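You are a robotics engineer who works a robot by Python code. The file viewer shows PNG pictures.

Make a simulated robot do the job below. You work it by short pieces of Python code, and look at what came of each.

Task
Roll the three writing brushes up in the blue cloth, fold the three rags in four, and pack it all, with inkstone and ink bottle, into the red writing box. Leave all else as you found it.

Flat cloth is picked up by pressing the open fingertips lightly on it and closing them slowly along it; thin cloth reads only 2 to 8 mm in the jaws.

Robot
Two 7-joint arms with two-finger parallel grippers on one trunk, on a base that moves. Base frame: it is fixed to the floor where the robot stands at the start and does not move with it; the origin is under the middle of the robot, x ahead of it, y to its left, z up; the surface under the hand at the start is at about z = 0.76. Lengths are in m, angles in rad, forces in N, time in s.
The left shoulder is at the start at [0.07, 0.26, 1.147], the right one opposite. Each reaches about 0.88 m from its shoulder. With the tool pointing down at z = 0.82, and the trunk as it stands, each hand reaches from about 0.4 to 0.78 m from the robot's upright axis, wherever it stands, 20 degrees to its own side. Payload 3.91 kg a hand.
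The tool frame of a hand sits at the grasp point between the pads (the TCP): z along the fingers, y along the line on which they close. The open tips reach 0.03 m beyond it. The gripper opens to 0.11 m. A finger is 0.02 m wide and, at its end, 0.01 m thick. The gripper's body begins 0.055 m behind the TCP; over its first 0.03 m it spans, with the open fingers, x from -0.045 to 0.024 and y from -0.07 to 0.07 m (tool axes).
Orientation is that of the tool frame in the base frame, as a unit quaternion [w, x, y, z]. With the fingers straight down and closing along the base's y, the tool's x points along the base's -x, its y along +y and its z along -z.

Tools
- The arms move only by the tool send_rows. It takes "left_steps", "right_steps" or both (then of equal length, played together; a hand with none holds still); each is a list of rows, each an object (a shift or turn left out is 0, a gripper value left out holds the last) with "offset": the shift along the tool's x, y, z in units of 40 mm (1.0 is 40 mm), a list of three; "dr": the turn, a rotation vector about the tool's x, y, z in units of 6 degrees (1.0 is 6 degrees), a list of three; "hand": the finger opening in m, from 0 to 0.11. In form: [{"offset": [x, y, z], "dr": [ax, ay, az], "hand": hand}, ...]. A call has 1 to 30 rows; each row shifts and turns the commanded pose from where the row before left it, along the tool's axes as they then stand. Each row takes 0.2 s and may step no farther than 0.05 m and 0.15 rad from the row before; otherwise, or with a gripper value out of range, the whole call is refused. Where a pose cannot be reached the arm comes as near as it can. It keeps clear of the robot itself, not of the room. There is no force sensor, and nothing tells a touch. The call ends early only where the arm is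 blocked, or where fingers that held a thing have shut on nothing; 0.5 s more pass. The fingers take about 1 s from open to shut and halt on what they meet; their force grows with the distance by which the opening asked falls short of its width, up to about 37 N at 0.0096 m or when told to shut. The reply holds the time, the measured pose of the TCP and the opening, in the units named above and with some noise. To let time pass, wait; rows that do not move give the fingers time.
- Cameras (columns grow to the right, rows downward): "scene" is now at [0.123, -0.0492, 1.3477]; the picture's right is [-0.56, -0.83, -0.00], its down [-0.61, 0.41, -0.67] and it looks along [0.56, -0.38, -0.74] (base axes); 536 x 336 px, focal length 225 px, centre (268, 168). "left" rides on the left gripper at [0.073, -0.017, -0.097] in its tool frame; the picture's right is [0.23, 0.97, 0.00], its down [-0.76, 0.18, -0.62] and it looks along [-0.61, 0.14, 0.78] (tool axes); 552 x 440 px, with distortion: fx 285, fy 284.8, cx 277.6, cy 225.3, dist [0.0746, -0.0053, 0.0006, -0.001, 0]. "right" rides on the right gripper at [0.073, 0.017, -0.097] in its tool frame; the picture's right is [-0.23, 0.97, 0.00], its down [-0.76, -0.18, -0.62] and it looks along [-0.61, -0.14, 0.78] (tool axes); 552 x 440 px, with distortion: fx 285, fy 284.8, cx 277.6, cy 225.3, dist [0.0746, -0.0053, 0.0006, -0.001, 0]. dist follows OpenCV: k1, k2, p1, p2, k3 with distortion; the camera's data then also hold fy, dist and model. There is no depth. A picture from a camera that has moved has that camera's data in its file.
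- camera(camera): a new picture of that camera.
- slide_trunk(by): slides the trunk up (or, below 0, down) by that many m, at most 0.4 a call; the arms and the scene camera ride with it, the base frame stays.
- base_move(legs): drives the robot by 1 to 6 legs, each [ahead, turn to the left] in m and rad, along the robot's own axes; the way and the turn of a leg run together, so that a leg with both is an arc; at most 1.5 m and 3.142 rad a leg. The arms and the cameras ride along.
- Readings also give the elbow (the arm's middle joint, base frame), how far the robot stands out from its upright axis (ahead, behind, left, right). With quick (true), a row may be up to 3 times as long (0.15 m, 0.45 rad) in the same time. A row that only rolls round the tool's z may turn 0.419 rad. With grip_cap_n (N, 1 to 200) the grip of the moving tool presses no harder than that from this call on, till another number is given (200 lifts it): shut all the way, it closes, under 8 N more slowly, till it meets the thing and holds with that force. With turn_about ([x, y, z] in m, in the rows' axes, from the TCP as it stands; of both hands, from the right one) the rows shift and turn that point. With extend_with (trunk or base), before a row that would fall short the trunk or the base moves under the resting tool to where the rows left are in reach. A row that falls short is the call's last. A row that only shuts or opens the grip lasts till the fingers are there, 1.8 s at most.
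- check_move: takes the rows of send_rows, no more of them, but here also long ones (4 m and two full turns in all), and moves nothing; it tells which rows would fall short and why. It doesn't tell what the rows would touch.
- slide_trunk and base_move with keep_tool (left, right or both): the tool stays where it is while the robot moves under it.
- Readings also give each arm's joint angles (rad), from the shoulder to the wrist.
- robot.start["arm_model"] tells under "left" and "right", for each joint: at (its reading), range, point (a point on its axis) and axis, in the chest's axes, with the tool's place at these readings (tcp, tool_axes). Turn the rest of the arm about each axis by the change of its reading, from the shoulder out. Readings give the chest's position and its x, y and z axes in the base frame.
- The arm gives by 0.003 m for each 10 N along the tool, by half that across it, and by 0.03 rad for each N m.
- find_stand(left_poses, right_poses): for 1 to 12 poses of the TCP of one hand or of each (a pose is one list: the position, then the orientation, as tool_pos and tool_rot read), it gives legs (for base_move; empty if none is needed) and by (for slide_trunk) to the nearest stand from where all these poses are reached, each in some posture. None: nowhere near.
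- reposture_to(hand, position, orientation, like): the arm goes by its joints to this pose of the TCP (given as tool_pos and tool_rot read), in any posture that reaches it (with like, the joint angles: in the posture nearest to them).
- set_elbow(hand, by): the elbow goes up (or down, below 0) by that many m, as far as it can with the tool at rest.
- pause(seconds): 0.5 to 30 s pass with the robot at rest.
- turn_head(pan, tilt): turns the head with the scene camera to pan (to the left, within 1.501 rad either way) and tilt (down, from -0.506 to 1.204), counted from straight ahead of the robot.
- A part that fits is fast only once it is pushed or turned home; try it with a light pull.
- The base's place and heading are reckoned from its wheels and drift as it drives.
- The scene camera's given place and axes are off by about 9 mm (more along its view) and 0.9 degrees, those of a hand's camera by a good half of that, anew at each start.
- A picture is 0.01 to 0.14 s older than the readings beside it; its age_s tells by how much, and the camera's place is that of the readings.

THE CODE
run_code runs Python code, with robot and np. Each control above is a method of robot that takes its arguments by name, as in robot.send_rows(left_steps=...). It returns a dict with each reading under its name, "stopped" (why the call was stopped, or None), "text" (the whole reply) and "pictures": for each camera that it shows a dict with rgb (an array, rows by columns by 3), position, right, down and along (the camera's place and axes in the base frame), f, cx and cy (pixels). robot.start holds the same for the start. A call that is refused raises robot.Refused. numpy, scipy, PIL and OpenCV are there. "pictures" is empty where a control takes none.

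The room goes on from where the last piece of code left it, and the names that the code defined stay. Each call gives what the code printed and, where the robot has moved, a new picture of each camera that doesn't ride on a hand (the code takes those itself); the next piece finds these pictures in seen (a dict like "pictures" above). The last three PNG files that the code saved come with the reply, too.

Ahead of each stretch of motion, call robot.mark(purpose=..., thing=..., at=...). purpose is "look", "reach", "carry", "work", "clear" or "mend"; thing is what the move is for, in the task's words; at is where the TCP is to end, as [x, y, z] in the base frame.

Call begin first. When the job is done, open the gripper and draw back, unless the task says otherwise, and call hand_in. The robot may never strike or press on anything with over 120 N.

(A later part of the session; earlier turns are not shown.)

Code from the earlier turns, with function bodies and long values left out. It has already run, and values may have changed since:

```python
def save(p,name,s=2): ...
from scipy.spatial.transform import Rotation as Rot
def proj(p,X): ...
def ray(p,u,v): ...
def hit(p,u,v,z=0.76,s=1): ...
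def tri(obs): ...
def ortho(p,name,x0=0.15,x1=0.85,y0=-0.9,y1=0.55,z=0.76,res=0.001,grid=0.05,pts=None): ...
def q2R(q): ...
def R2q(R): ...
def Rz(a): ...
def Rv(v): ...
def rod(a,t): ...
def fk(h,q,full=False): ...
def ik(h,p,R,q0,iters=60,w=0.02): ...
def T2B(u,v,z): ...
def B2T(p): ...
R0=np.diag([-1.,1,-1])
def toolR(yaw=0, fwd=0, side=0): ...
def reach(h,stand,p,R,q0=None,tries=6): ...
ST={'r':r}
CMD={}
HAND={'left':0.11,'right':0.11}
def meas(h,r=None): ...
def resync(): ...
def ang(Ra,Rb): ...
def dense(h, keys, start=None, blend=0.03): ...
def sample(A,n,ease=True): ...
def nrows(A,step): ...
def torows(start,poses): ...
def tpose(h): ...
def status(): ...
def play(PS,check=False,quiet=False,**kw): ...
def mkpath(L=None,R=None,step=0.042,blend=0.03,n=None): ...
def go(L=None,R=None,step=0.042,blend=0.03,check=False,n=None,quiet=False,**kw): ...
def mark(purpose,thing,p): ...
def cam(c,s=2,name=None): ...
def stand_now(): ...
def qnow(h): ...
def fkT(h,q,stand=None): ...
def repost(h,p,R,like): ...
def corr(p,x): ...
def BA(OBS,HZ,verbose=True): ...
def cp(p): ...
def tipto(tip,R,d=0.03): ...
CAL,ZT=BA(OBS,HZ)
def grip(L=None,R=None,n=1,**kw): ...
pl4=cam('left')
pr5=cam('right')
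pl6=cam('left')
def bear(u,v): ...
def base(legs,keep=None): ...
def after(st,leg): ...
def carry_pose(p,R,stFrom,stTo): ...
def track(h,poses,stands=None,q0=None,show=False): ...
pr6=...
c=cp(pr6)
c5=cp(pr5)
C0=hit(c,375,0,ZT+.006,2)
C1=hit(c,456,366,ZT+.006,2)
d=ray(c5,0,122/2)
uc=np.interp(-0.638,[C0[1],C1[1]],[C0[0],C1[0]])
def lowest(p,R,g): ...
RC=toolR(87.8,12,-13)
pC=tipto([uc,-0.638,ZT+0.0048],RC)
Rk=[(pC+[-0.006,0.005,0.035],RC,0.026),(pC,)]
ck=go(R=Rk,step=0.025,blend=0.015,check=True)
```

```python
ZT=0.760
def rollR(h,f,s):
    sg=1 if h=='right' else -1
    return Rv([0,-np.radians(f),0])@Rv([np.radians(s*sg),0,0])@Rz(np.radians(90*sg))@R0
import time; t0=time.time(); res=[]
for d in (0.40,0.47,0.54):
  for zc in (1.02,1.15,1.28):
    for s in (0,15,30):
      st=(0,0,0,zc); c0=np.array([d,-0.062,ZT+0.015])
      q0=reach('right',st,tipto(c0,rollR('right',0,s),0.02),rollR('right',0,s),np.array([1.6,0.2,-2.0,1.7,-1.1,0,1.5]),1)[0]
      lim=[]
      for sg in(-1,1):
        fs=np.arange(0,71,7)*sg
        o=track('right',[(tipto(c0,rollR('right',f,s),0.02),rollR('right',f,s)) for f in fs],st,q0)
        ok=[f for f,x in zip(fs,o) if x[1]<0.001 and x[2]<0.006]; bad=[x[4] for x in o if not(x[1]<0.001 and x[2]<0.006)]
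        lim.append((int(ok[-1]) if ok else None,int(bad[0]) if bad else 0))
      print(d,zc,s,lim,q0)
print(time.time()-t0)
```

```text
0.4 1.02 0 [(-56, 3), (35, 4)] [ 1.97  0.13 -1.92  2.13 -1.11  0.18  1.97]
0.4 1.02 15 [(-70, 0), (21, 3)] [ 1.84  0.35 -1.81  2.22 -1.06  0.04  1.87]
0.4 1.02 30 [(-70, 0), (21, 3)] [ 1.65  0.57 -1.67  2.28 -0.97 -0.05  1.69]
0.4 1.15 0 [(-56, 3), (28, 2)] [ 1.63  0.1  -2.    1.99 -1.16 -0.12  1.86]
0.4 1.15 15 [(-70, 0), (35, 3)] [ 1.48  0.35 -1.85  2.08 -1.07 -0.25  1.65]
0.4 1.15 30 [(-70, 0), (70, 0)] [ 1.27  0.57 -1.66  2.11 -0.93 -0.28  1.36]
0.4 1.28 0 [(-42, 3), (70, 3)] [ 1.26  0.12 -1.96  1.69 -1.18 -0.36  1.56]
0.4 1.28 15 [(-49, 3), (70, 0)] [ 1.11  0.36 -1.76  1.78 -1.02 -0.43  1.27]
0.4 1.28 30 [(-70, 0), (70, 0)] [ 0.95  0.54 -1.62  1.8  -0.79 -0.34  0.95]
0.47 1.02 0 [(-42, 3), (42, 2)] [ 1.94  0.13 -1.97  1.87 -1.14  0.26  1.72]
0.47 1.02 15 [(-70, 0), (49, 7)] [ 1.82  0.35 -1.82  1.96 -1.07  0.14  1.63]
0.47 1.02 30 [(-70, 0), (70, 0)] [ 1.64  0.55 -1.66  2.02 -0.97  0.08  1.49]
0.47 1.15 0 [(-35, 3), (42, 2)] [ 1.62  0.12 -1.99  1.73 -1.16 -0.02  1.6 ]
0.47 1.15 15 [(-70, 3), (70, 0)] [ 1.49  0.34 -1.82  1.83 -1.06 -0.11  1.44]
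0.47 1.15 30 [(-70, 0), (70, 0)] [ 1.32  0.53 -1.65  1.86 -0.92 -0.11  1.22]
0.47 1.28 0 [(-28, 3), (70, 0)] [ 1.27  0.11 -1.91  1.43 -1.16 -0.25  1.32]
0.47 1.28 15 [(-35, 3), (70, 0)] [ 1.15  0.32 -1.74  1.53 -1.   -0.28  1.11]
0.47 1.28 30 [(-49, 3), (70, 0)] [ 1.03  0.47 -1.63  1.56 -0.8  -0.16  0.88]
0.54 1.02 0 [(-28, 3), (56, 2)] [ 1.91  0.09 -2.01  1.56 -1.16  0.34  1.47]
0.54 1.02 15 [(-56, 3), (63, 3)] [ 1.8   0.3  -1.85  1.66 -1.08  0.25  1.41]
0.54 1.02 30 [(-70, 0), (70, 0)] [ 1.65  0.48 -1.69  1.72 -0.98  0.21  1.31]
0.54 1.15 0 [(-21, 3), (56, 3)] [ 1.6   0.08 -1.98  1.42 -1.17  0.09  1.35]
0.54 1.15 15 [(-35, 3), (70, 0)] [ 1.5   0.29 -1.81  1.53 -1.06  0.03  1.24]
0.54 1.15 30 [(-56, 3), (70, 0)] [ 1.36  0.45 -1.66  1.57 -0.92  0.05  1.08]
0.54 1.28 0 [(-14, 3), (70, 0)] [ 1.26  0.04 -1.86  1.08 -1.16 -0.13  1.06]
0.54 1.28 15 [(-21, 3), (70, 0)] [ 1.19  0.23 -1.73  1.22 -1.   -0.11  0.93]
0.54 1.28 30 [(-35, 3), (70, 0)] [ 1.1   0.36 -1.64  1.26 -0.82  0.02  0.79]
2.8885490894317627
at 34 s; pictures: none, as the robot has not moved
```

```python
s0=stand_now(); legs=[[-0.238,0.095],[0,-0.475]]; s2=after(after(s0,legs[0]),legs[1]); print(s2)
pR,RR_=carry_pose([0.36,-0.16,0.92],toolR(90,0,-13),s2,s0)
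pL,RL_=carry_pose([0.42,0.13,0.93],toolR(235,0,0),s2,s0); print(pR,pL)
Rk=[(pC+[-0.012,0.005,0.05],),([0.72,-0.57,0.90],),([0.62,-0.30,0.93],toolR(95,5,-10)),(pR,RR_)]
Lk=[(CMD['left'][0]*0.5+pL*0.5,toolR(200)),(pL,RL_,0.05)]
PS=mkpath(Lk,Rk); ck=play(PS,check=True)
if 'every row' in ck['text']:
    mark("carry","writing brushes",[0.347,-0.047,0.80]); play(PS); pr9=cam('right'); pl9=cam('left')
```

```text
(np.float64(-0.1306364906359926), np.float64(-0.07336206934014314), np.float64(-0.017496222596133038), np.float64(1.1468999999999998))
[0.57366594 0.12673835 0.92      ] [0.52181888 0.41830633 0.93      ]
22 rows: right hand would fall short: row 6, 7, 8, 9, 10 (row 6: joint 3, 5 at its end (1 is at the shoulder); short by 0.03 m and 0.017 rad; the last pose is in reach with the trunk moved by -0.05 m; with extend_with the robot looks for a place from which the rows are in reach)
at 34 s; pictures: scene
```

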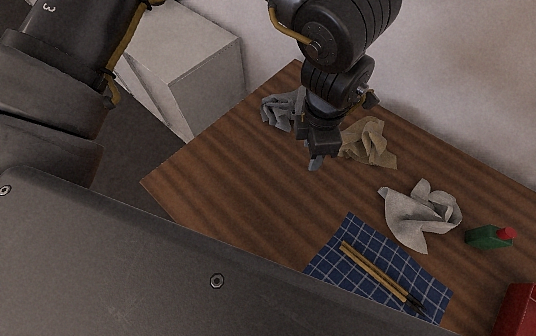

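```python
cands=[[(pC+[-0.012,0.005,0.05],),([0.74,-0.57,0.88],toolR(88,20,-10)),([0.72,-0.30,0.92],toolR(95,25,0)),([0.66,-0.08,0.93],toolR(105,15,-5)),(pR,RR_)],
       [(pC+[-0.012,0.005,0.05],),([0.74,-0.57,0.88],toolR(88,25,0)),([0.72,-0.30,0.92],toolR(95,30,10)),([0.66,-0.08,0.93],toolR(105,20,5)),(pR,RR_)]]
for Rk in cands:
    PS=mkpath(Lk,Rk); ck=play(PS,check=True)
    if 'every row' in ck['text']:
        mark("carry","writing brushes",[0.347,-0.047,0.80]); play(PS); pr9=cam('right'); pl9=cam('left'); break
```

```text
22 rows: every row is in reach
left [0.5215 0.4184 0.9303] err [-0.4  0.   0.3] ang 0.004 gap 0.0502 q [1.937, 0.414, -2.046, 1.686, -1.213, 0.302, 0.635] elb [0.32 0.54 1.26]
right [0.573  0.1261 0.9212] err [-0.6 -0.7  1.2] ang 0.004 gap 0.0109 q [2.002, -0.01, -2.11, 1.74, -1.21, 0.361, 1.653] elb [ 0.56 -0.03  1.29]
t 38.9 stopped None
at 39 s; pictures: scene, right.png, left.png
```

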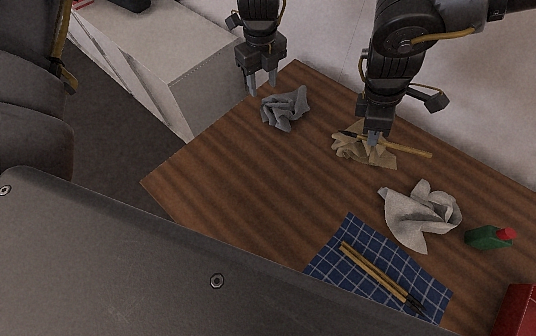

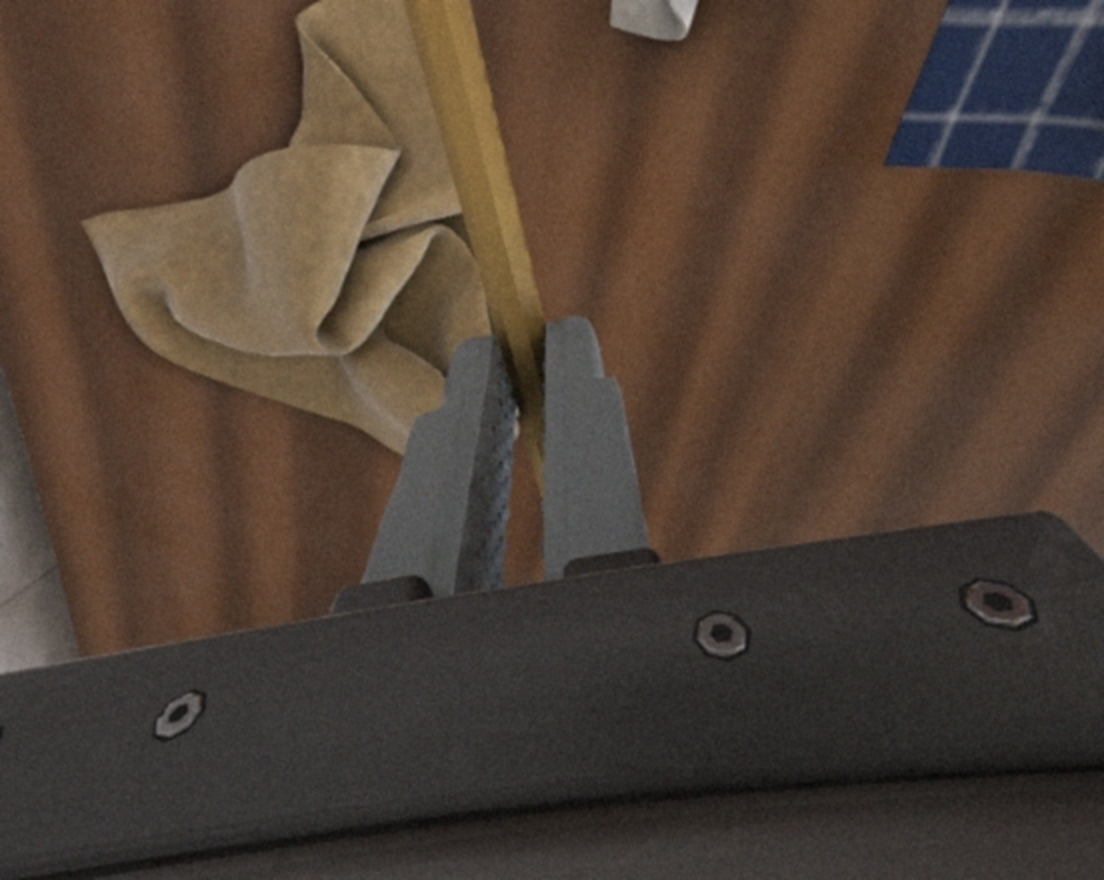

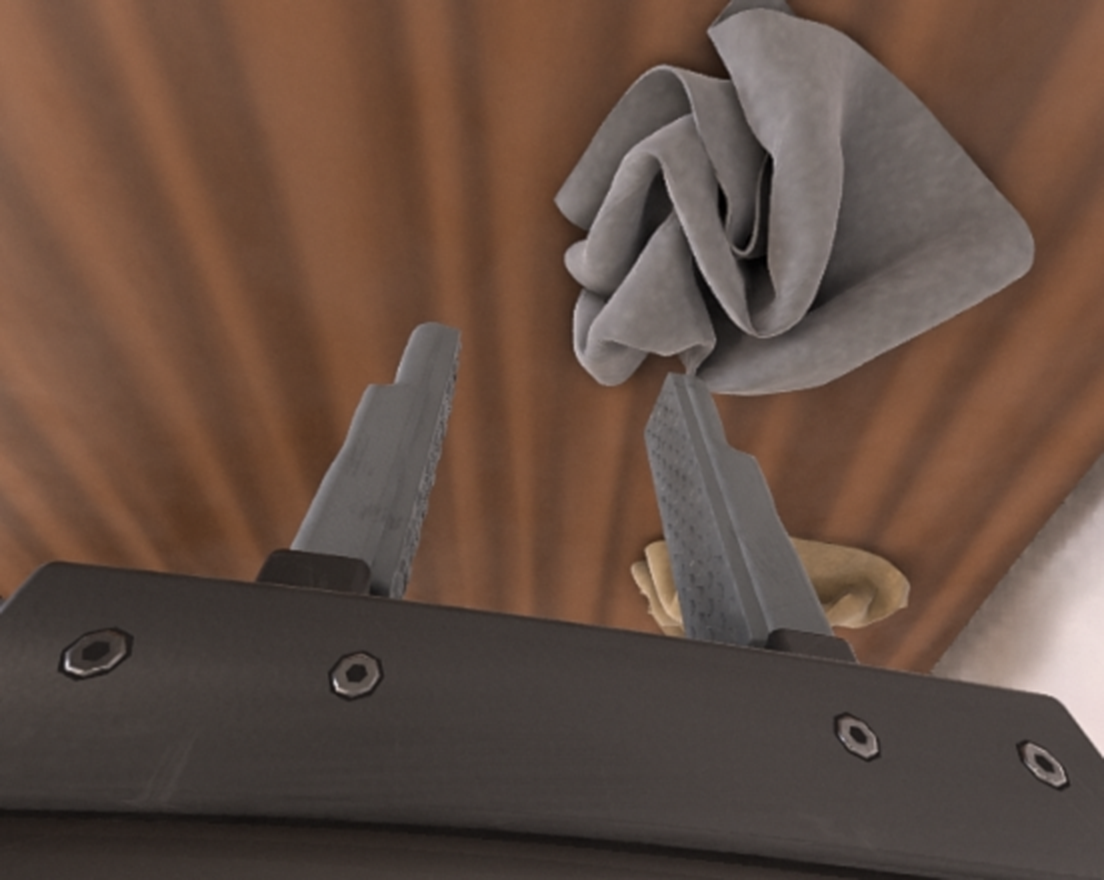

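```python
c=cp(pl4); print([np.round(hit(c,u,v,0.05,2),2) for u,v in((945,640),(1080,620),(1050,688))])
c=cp(pl6); print(np.round(hit(c,890,650,0.25,2),2))
save(pl9,'grey1.png',2)
ps9=cam('scene',3)
```

```text
[array([-0.94,  1.31,  0.05]), array([-1.2 ,  1.14,  0.05]), array([-1.37,  1.44,  0.05])]
[-0.98  0.28  0.25]
at 39 s; pictures: grey1.png, scene.png
```

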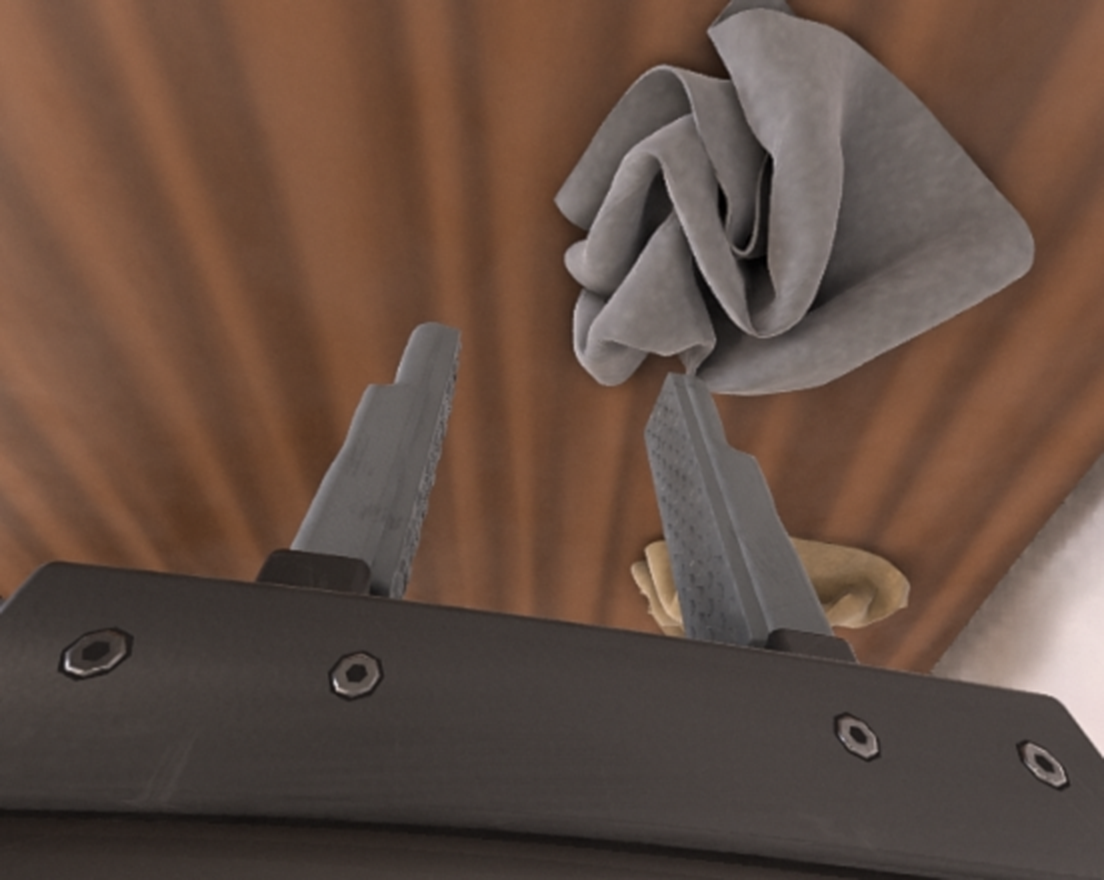

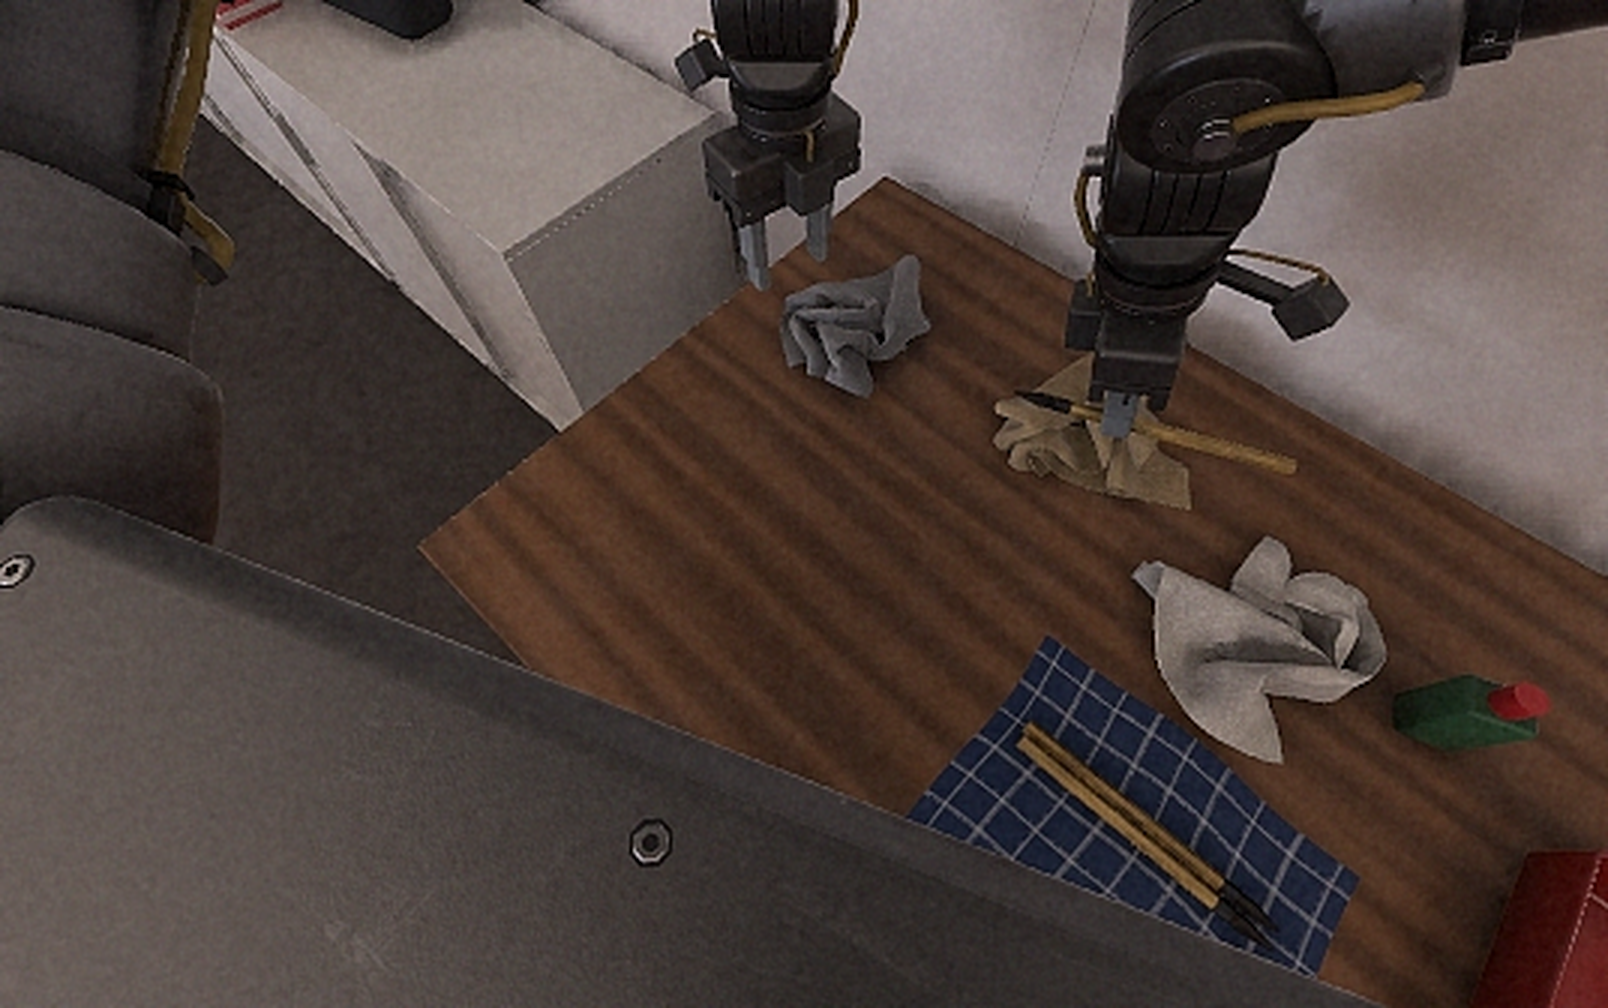

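```python
mark("carry","writing brushes",[0.36,-0.16,0.92])
rr=base(legs)
ST['r']=robot.turn_head(pan=0.0,tilt=0.95)
ps=cam('scene',3); pr=cam('right'); pl=cam('left',0)
def orth(p,name,u0,u1,v0,v1,z=None,res=0.0005,pts=None,grid=0.05): return ortho(cp(p),name,u0,u1,v0,v1,z if z is not None else ZT+0.001,res,grid,pts)
orth(ps,'o.png',0.1,0.85,-0.45,0.55,res=0.0007);
```

```text
left [0.4133 0.1332 0.9301] err [0. 0. 0.] ang 0.0 gap 0.0502 q [1.939, 0.41, -2.046, 1.688, -1.215, 0.295, 0.639] elb [0.27 0.31 1.26]
right [ 0.3559 -0.1572  0.9216] err [0. 0. 0.] ang 0.0 gap 0.0109 q [2.0, -0.01, -2.108, 1.74, -1.21, 0.361, 1.653] elb [ 0.29 -0.3   1.29]
t 42.2 stopped None
stand [-0.135 -0.076  0.546  1.148] [-0.1449, -0.054, -0.171] [0.61, 0.28, 0.46, 0.33]
at 43 s; pictures: scene, scene.png, right.png, o.png
```

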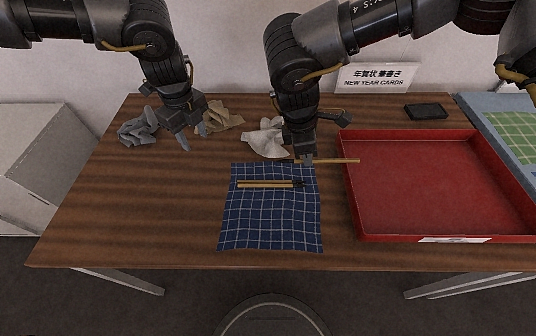

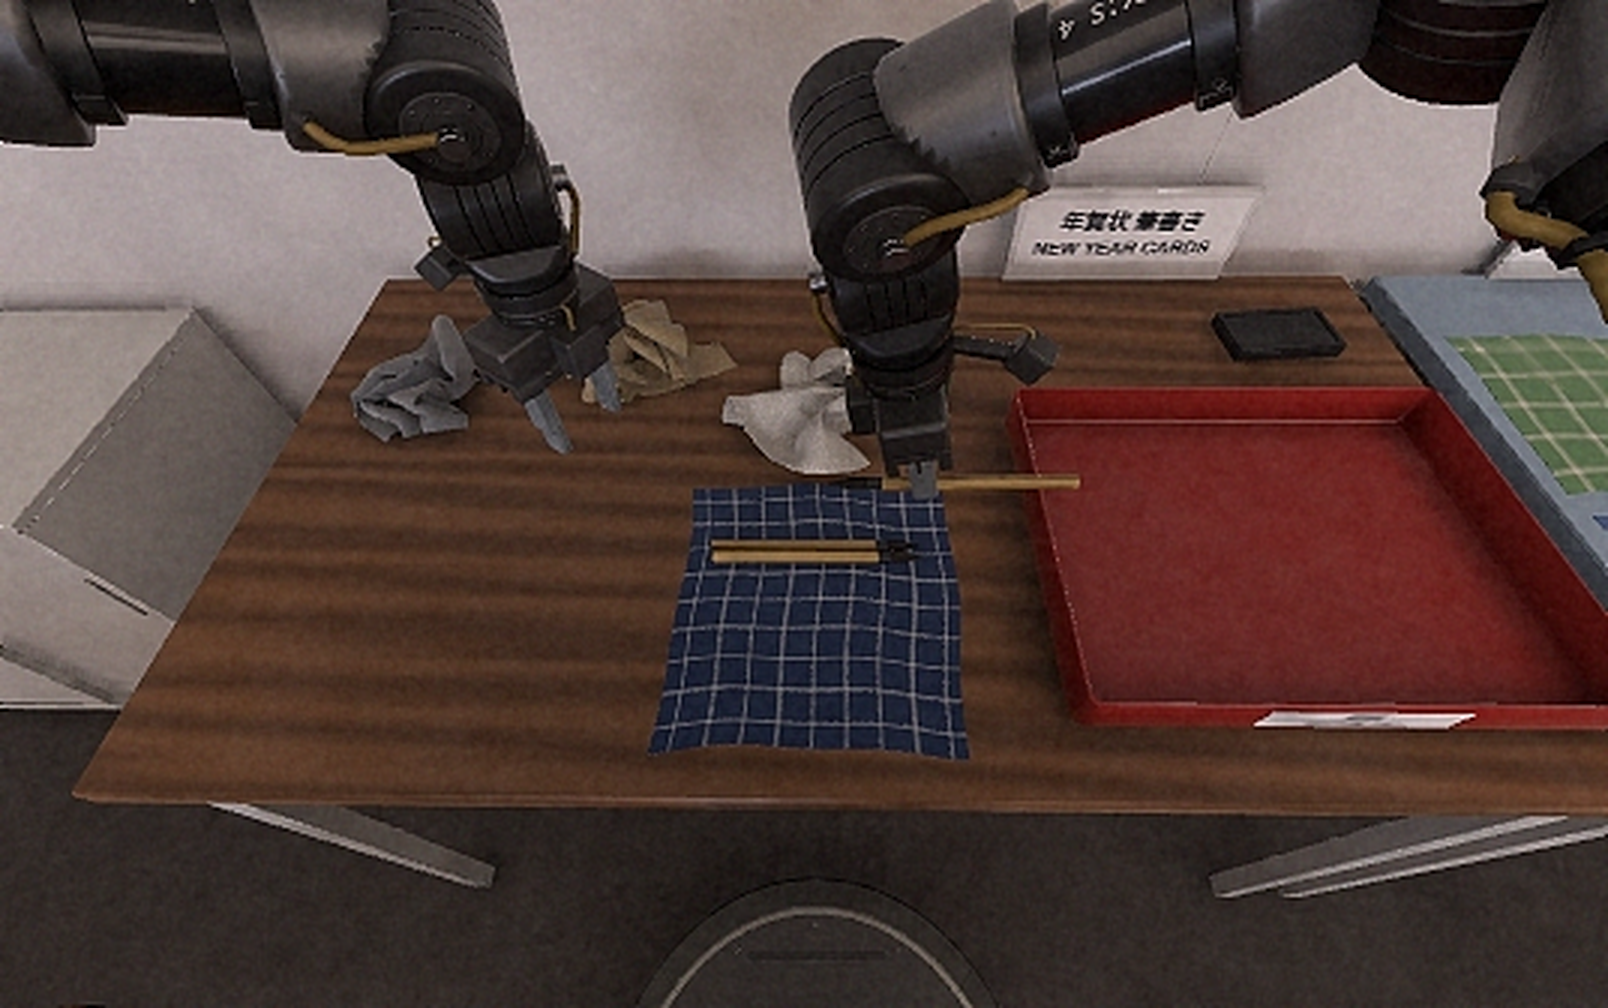

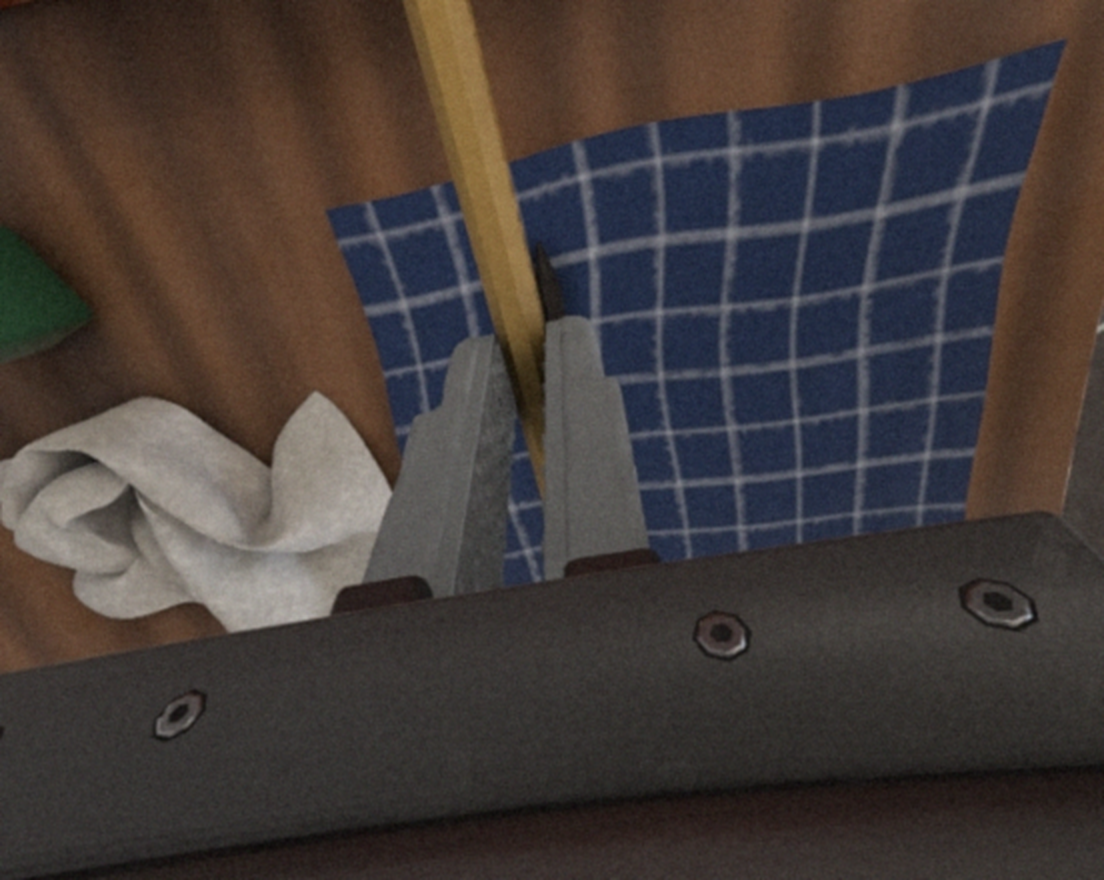

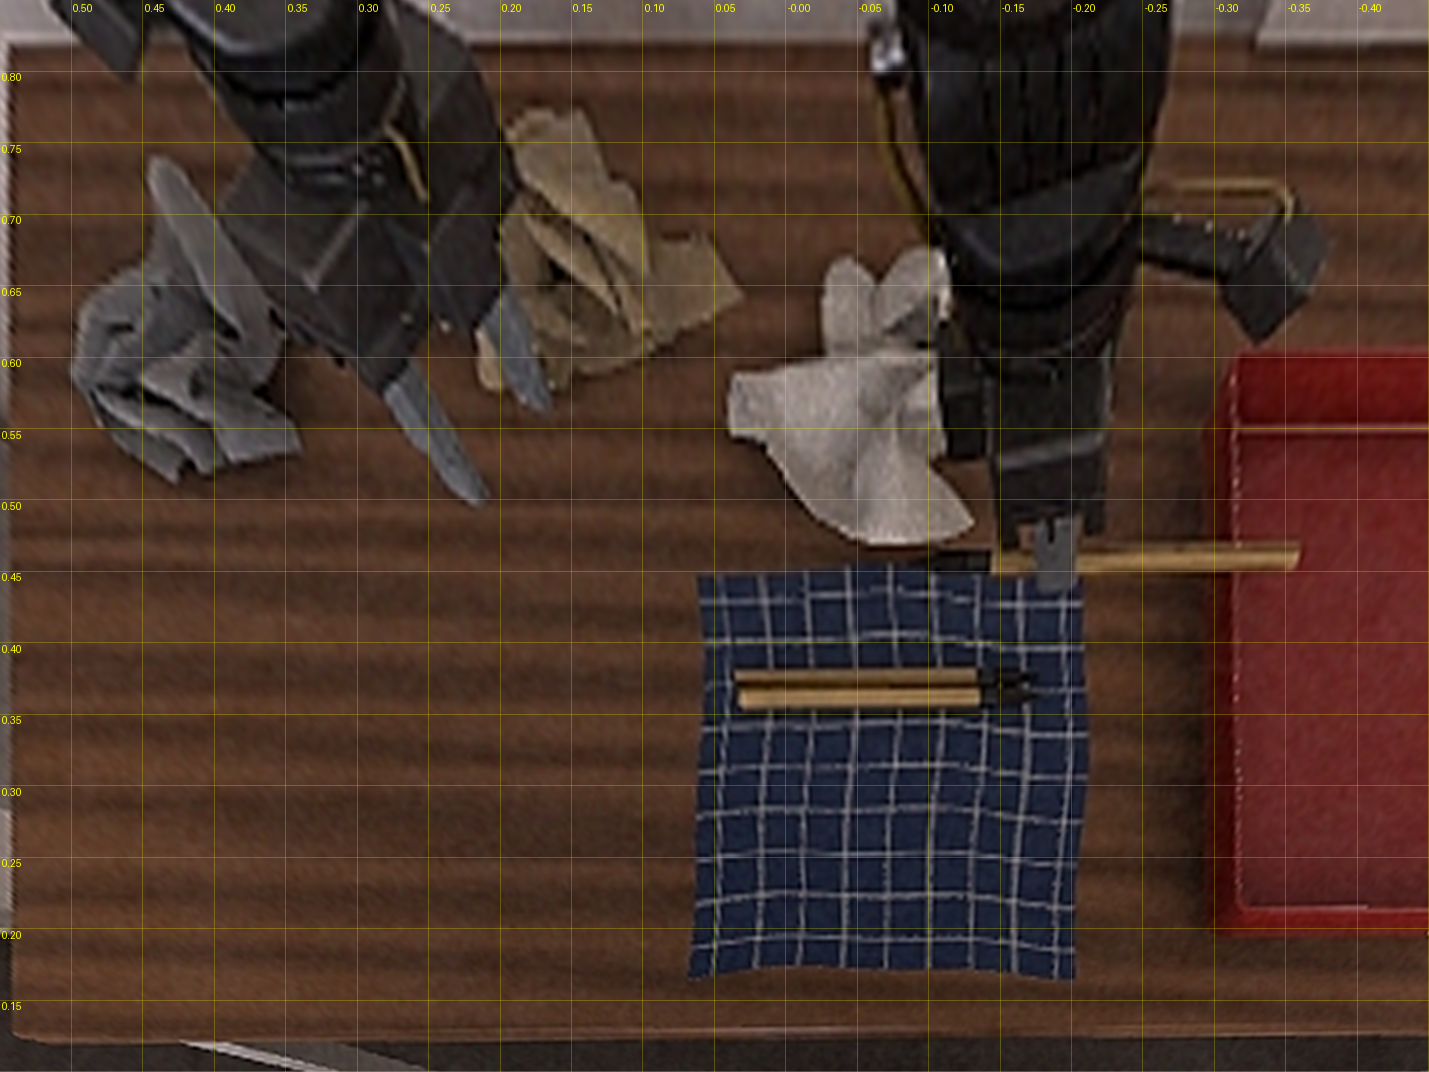

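```python
c=cp(pr); print(hit(c,326,211,ZT+.001,2),hit(c,1066,41,ZT+.001,2))
RCp=toolR(90,0,-13); pCp=tipto([0.3672,-0.0475,0.7785],RCp)
mark("carry","writing brushes",pCp)
go(L=[([0.43,0.17,0.90],toolR(270,0,-5),0.04)],R=[(pCp+[0,-0.02,0.06],RCp),(pCp+[0,0,0.014],)])
pr=cam('right'); pl=cam('left')
orth(pr,'o.png',0.28,0.48,-0.25,0.1,z=ZT+0.008,res=0.0003,grid=0.02);
```

```text
[ 0.44792536 -0.21016217  0.761     ] [ 0.16737089 -0.20360095  0.761     ]
left [0.4302 0.1692 0.9003] err [ 0.2 -0.8  0.3] ang 0.005 gap 0.0403 q [1.826, 0.531, -1.981, 1.604, -1.206, 0.257, 1.07] elb [0.26 0.35 1.22]
right [ 0.3677 -0.041   0.8218] err [ 0.5 -0.3  0.1] ang 0.003 gap 0.0109 q [1.731, -0.346, -2.169, 1.234, -1.23, 0.353, 1.564] elb [ 0.28 -0.18  1.19]
t 45.1 stopped None
at 45 s; pictures: scene, right.png, left.png, o.png
```

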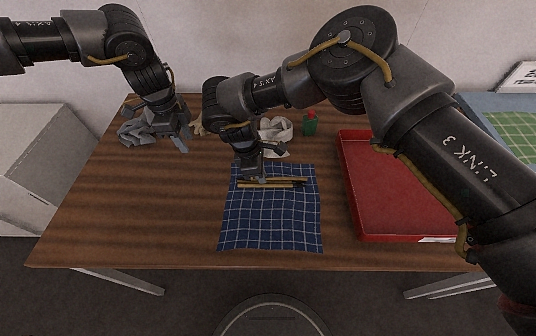

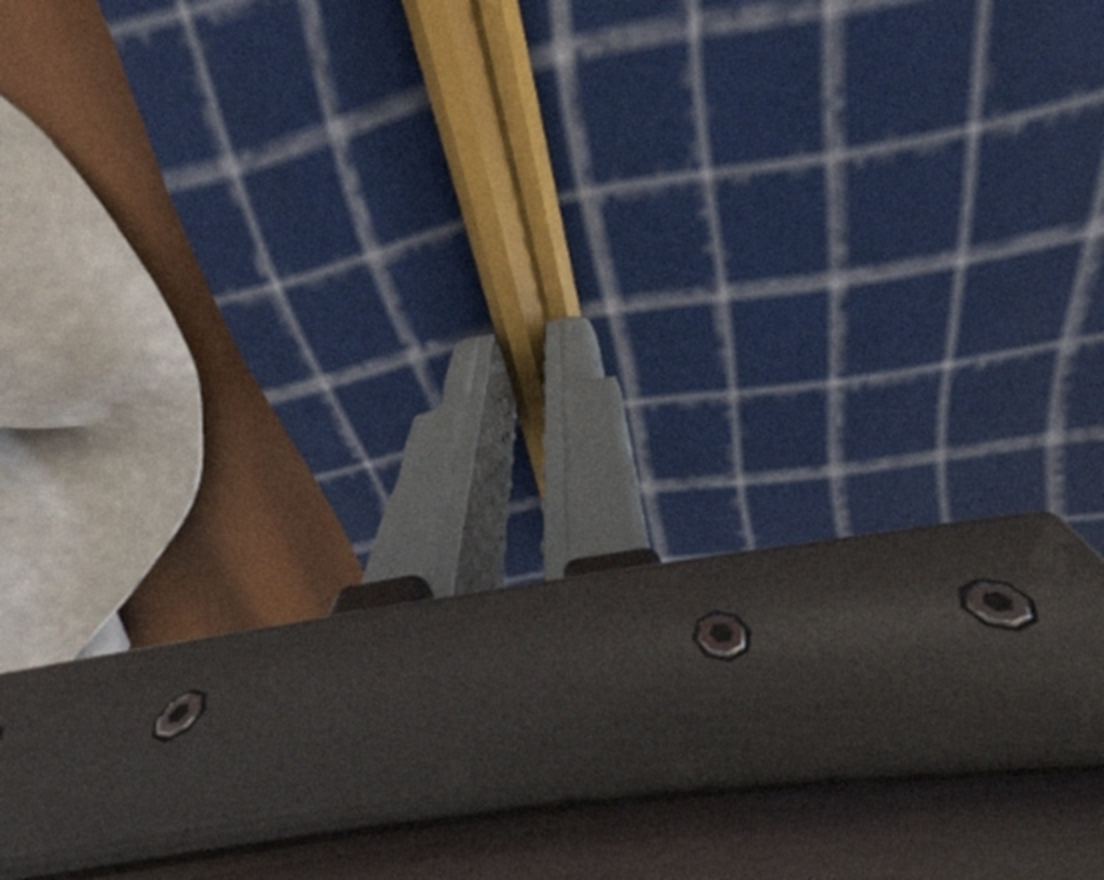

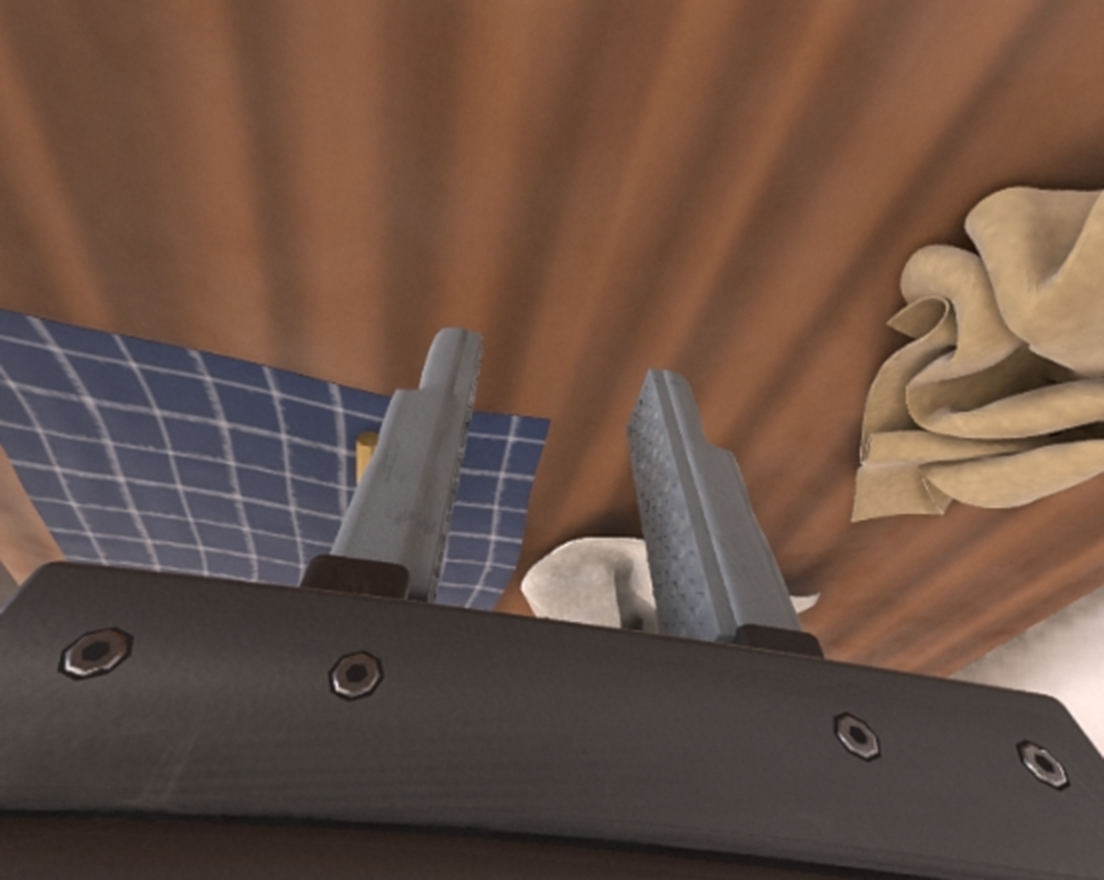

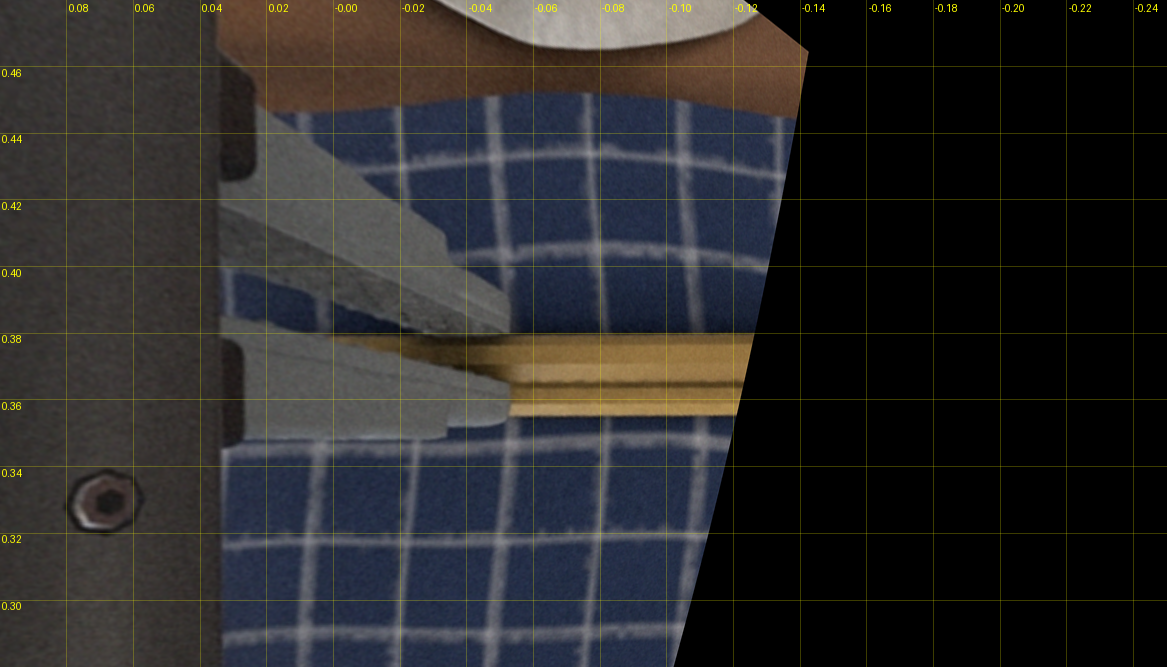

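```python
mark("carry","writing brushes",pCp)
go(R=[(pCp+[0.0003,0,0],)],step=0.01,quiet=True)
mark("clear","writing brushes",[0.426,-0.163,0.83])
grip(R=0.026,quiet=True)
RL0=toolR(270); RR0=toolR(90)
mark("reach","blue cloth",[0.426,-0.163,0.82])
Lk=[([0.43,0.15,0.89],),([0.426,0.03,0.85],RL0,0.03),([0.426,0.015,0.82],)]
Rk=[(pCp+[0,-0.005,0.04],),([0.42,-0.155,0.85],RR0,0.03),([0.426,-0.163,0.82],)]
ck=go(L=Lk,R=Rk,check=True)
go(L=Lk,R=Rk)
pr=cam('right'); pl=cam('left'); ps=cam('scene',3)
```

```text
6 rows: every row is in reach
left [0.4258 0.0145 0.8196] err [-0.2 -0.5 -0.4] ang 0.007 gap 0.03 q [1.665, 0.117, -2.002, 1.401, -1.171, 0.166, 1.292] elb [0.31 0.2  1.17]
right [ 0.426  -0.1635  0.8197] err [-0.  -0.5 -0.3] ang 0.005 gap 0.029 q [1.747, 0.098, -2.162, 1.463, -1.016, 0.23, 1.386] elb [ 0.31 -0.34  1.2 ]
t 48.3 stopped None
at 48 s; pictures: scene, right.png, left.png, scene.png
```

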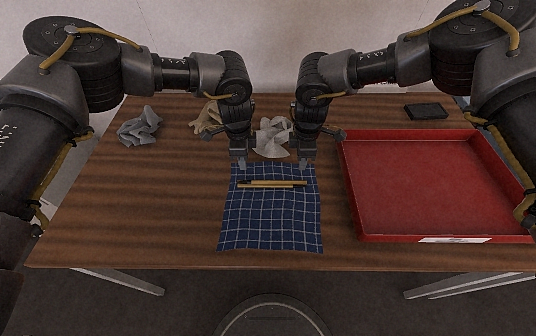

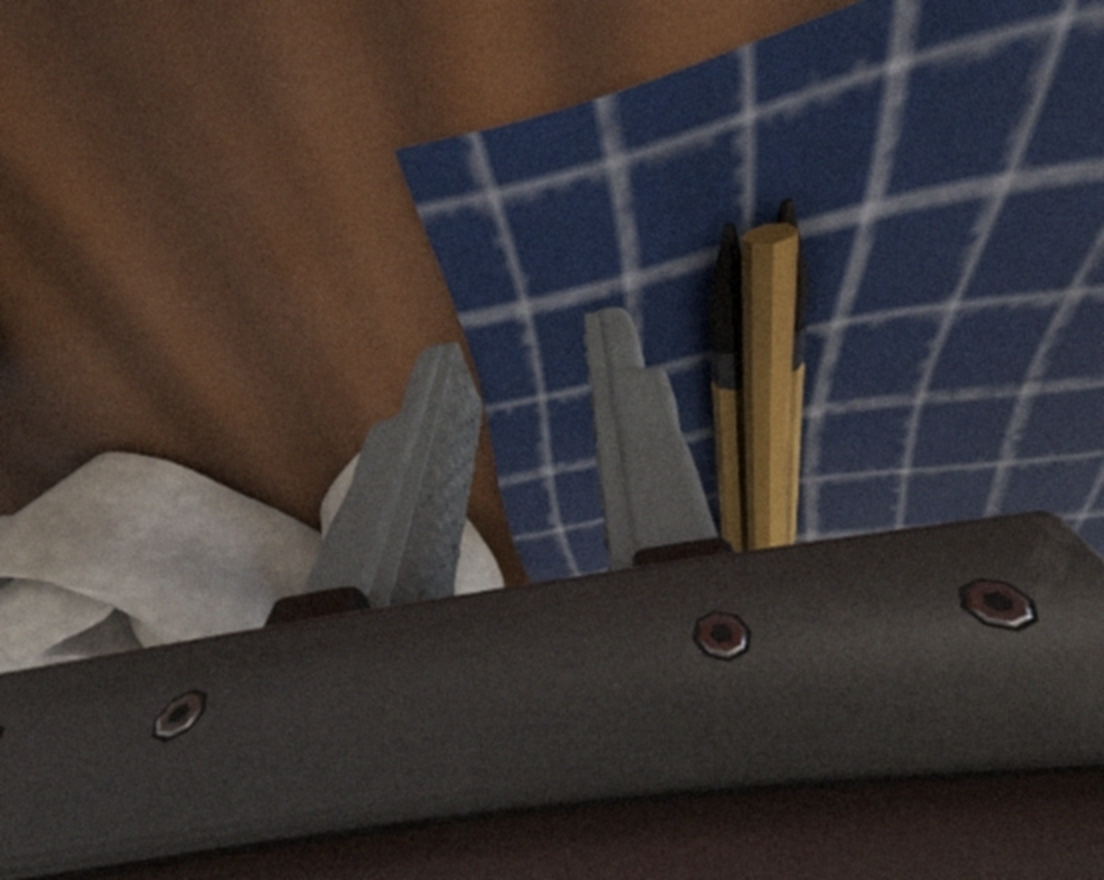

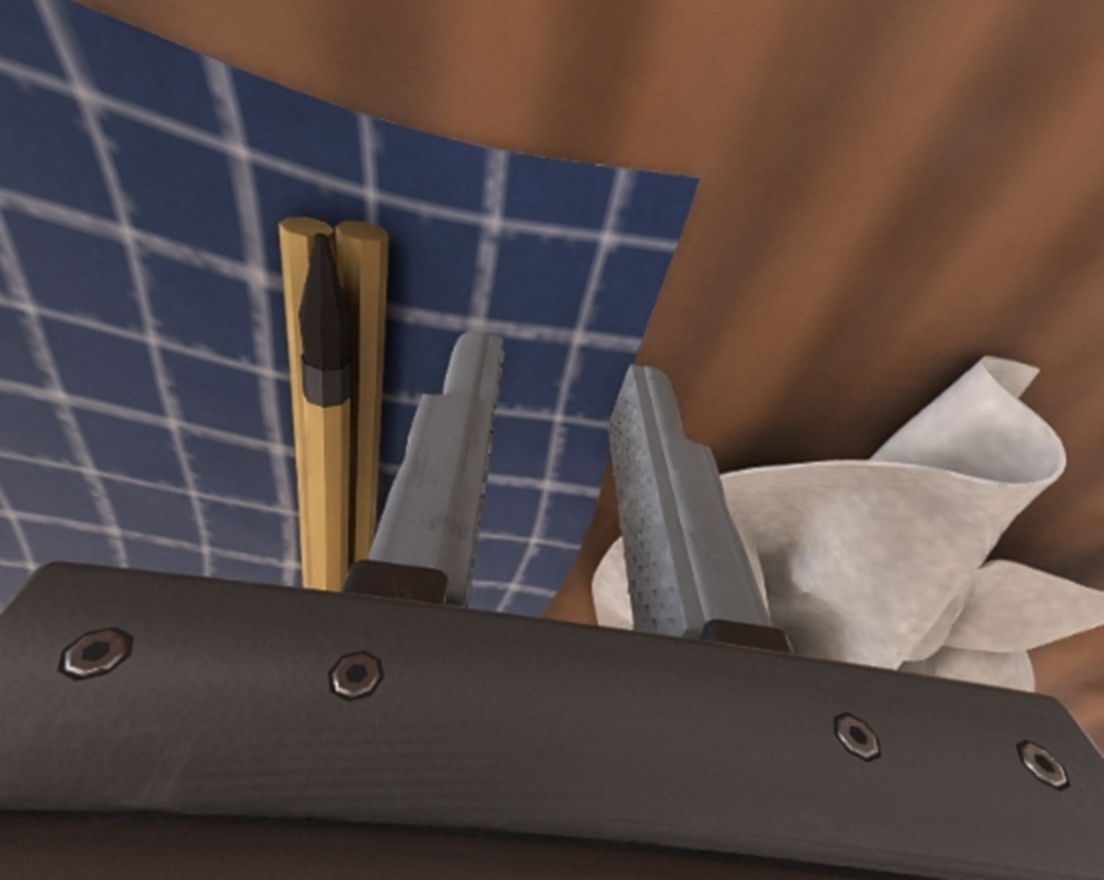

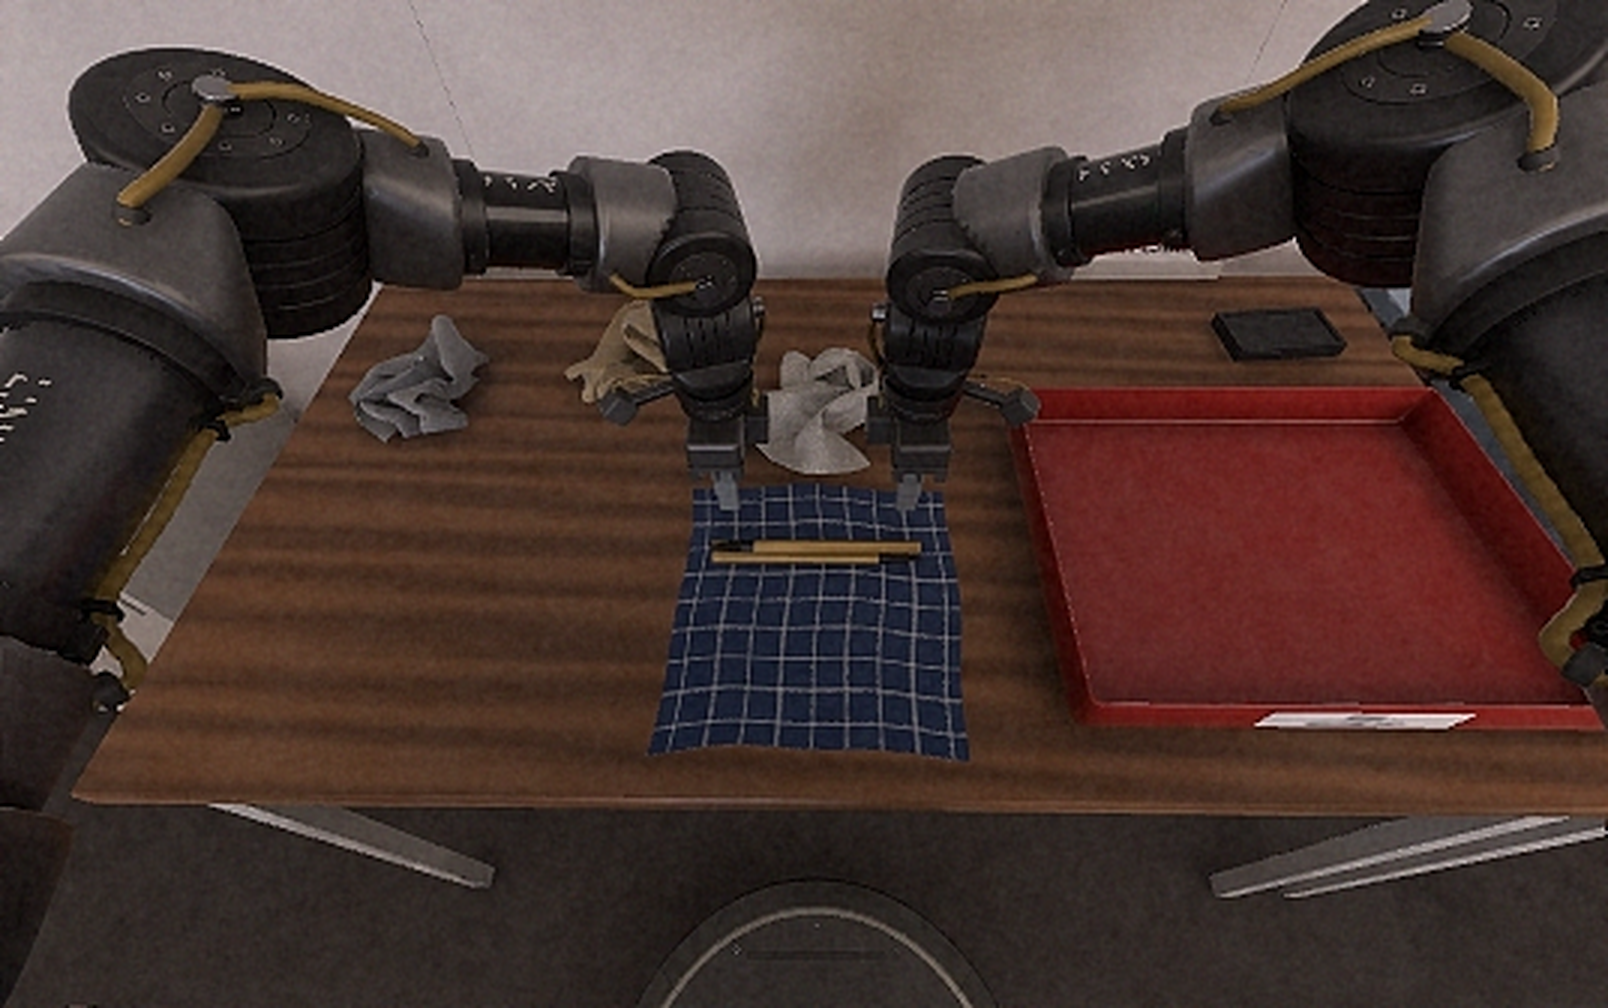

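```python
print(hit(cp(pl),698,178,ZT+.001,2),hit(cp(pl),640,350,ZT+.001,2),hit(cp(pr),396,151,ZT+.001,2),hit(cp(pr),460,320,ZT+.001,2))
def seq(h,items):
    # items: list of (p,R,hand,nrows) straight segments with fixed row counts
    p,R=CMD[h]; g=HAND[h]; out=[]
    for q,S,gg,n in items:
        q=p if q is None else np.array(q,float); S=R if S is None else S; gg=g if gg is None else gg
        rv=Rot.from_matrix(R.T@S).as_rotvec()
        for i in range(1,n+1): out.append((p+(q-p)*i/n,R@Rv(rv*i/n),g+(gg-g)*i/n))
        p,R,g=q,S,gg
    return out
zp=ZT+0.03-0.0008
def pin(h,u,v): return seq(h,[([u,v,zp+0.008],None,0.033,1),([u,v,zp],None,None,2),(None,None,None,1),([u-0.013,v,zp],None,0.004,6),(None,None,0.0,1)])
mark("work","blue cloth",[0.41,-0.163,zp])
play({'left':pin('left',0.4245,0.015),'right':pin('right',0.4225,-0.163)},grip_cap_n=200)
pr=cam('right'); pl=cam('left')
```

```text
[0.4492351  0.06306343 0.761     ] [0.45076778 0.01622202 0.761     ] [ 0.44749287 -0.2101184   0.761     ] [ 0.44690984 -0.1671586   0.761     ]
left [0.4112 0.0139 0.7911] err [-0.3 -1.1  1.9] ang 0.007 gap 0.0017 q [1.611, 0.129, -2.004, 1.442, -1.145, 0.091, 1.319] elb [0.31 0.21 1.15]
right [ 0.4099 -0.1632  0.7915] err [ 0.4 -0.2  2.3] ang 0.008 gap 0.002 q [1.691, 0.106, -2.161, 1.496, -0.998, 0.159, 1.405] elb [ 0.32 -0.35  1.18]
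t 51.2 stopped None
at 51 s; pictures: scene, right.png, left.png
```

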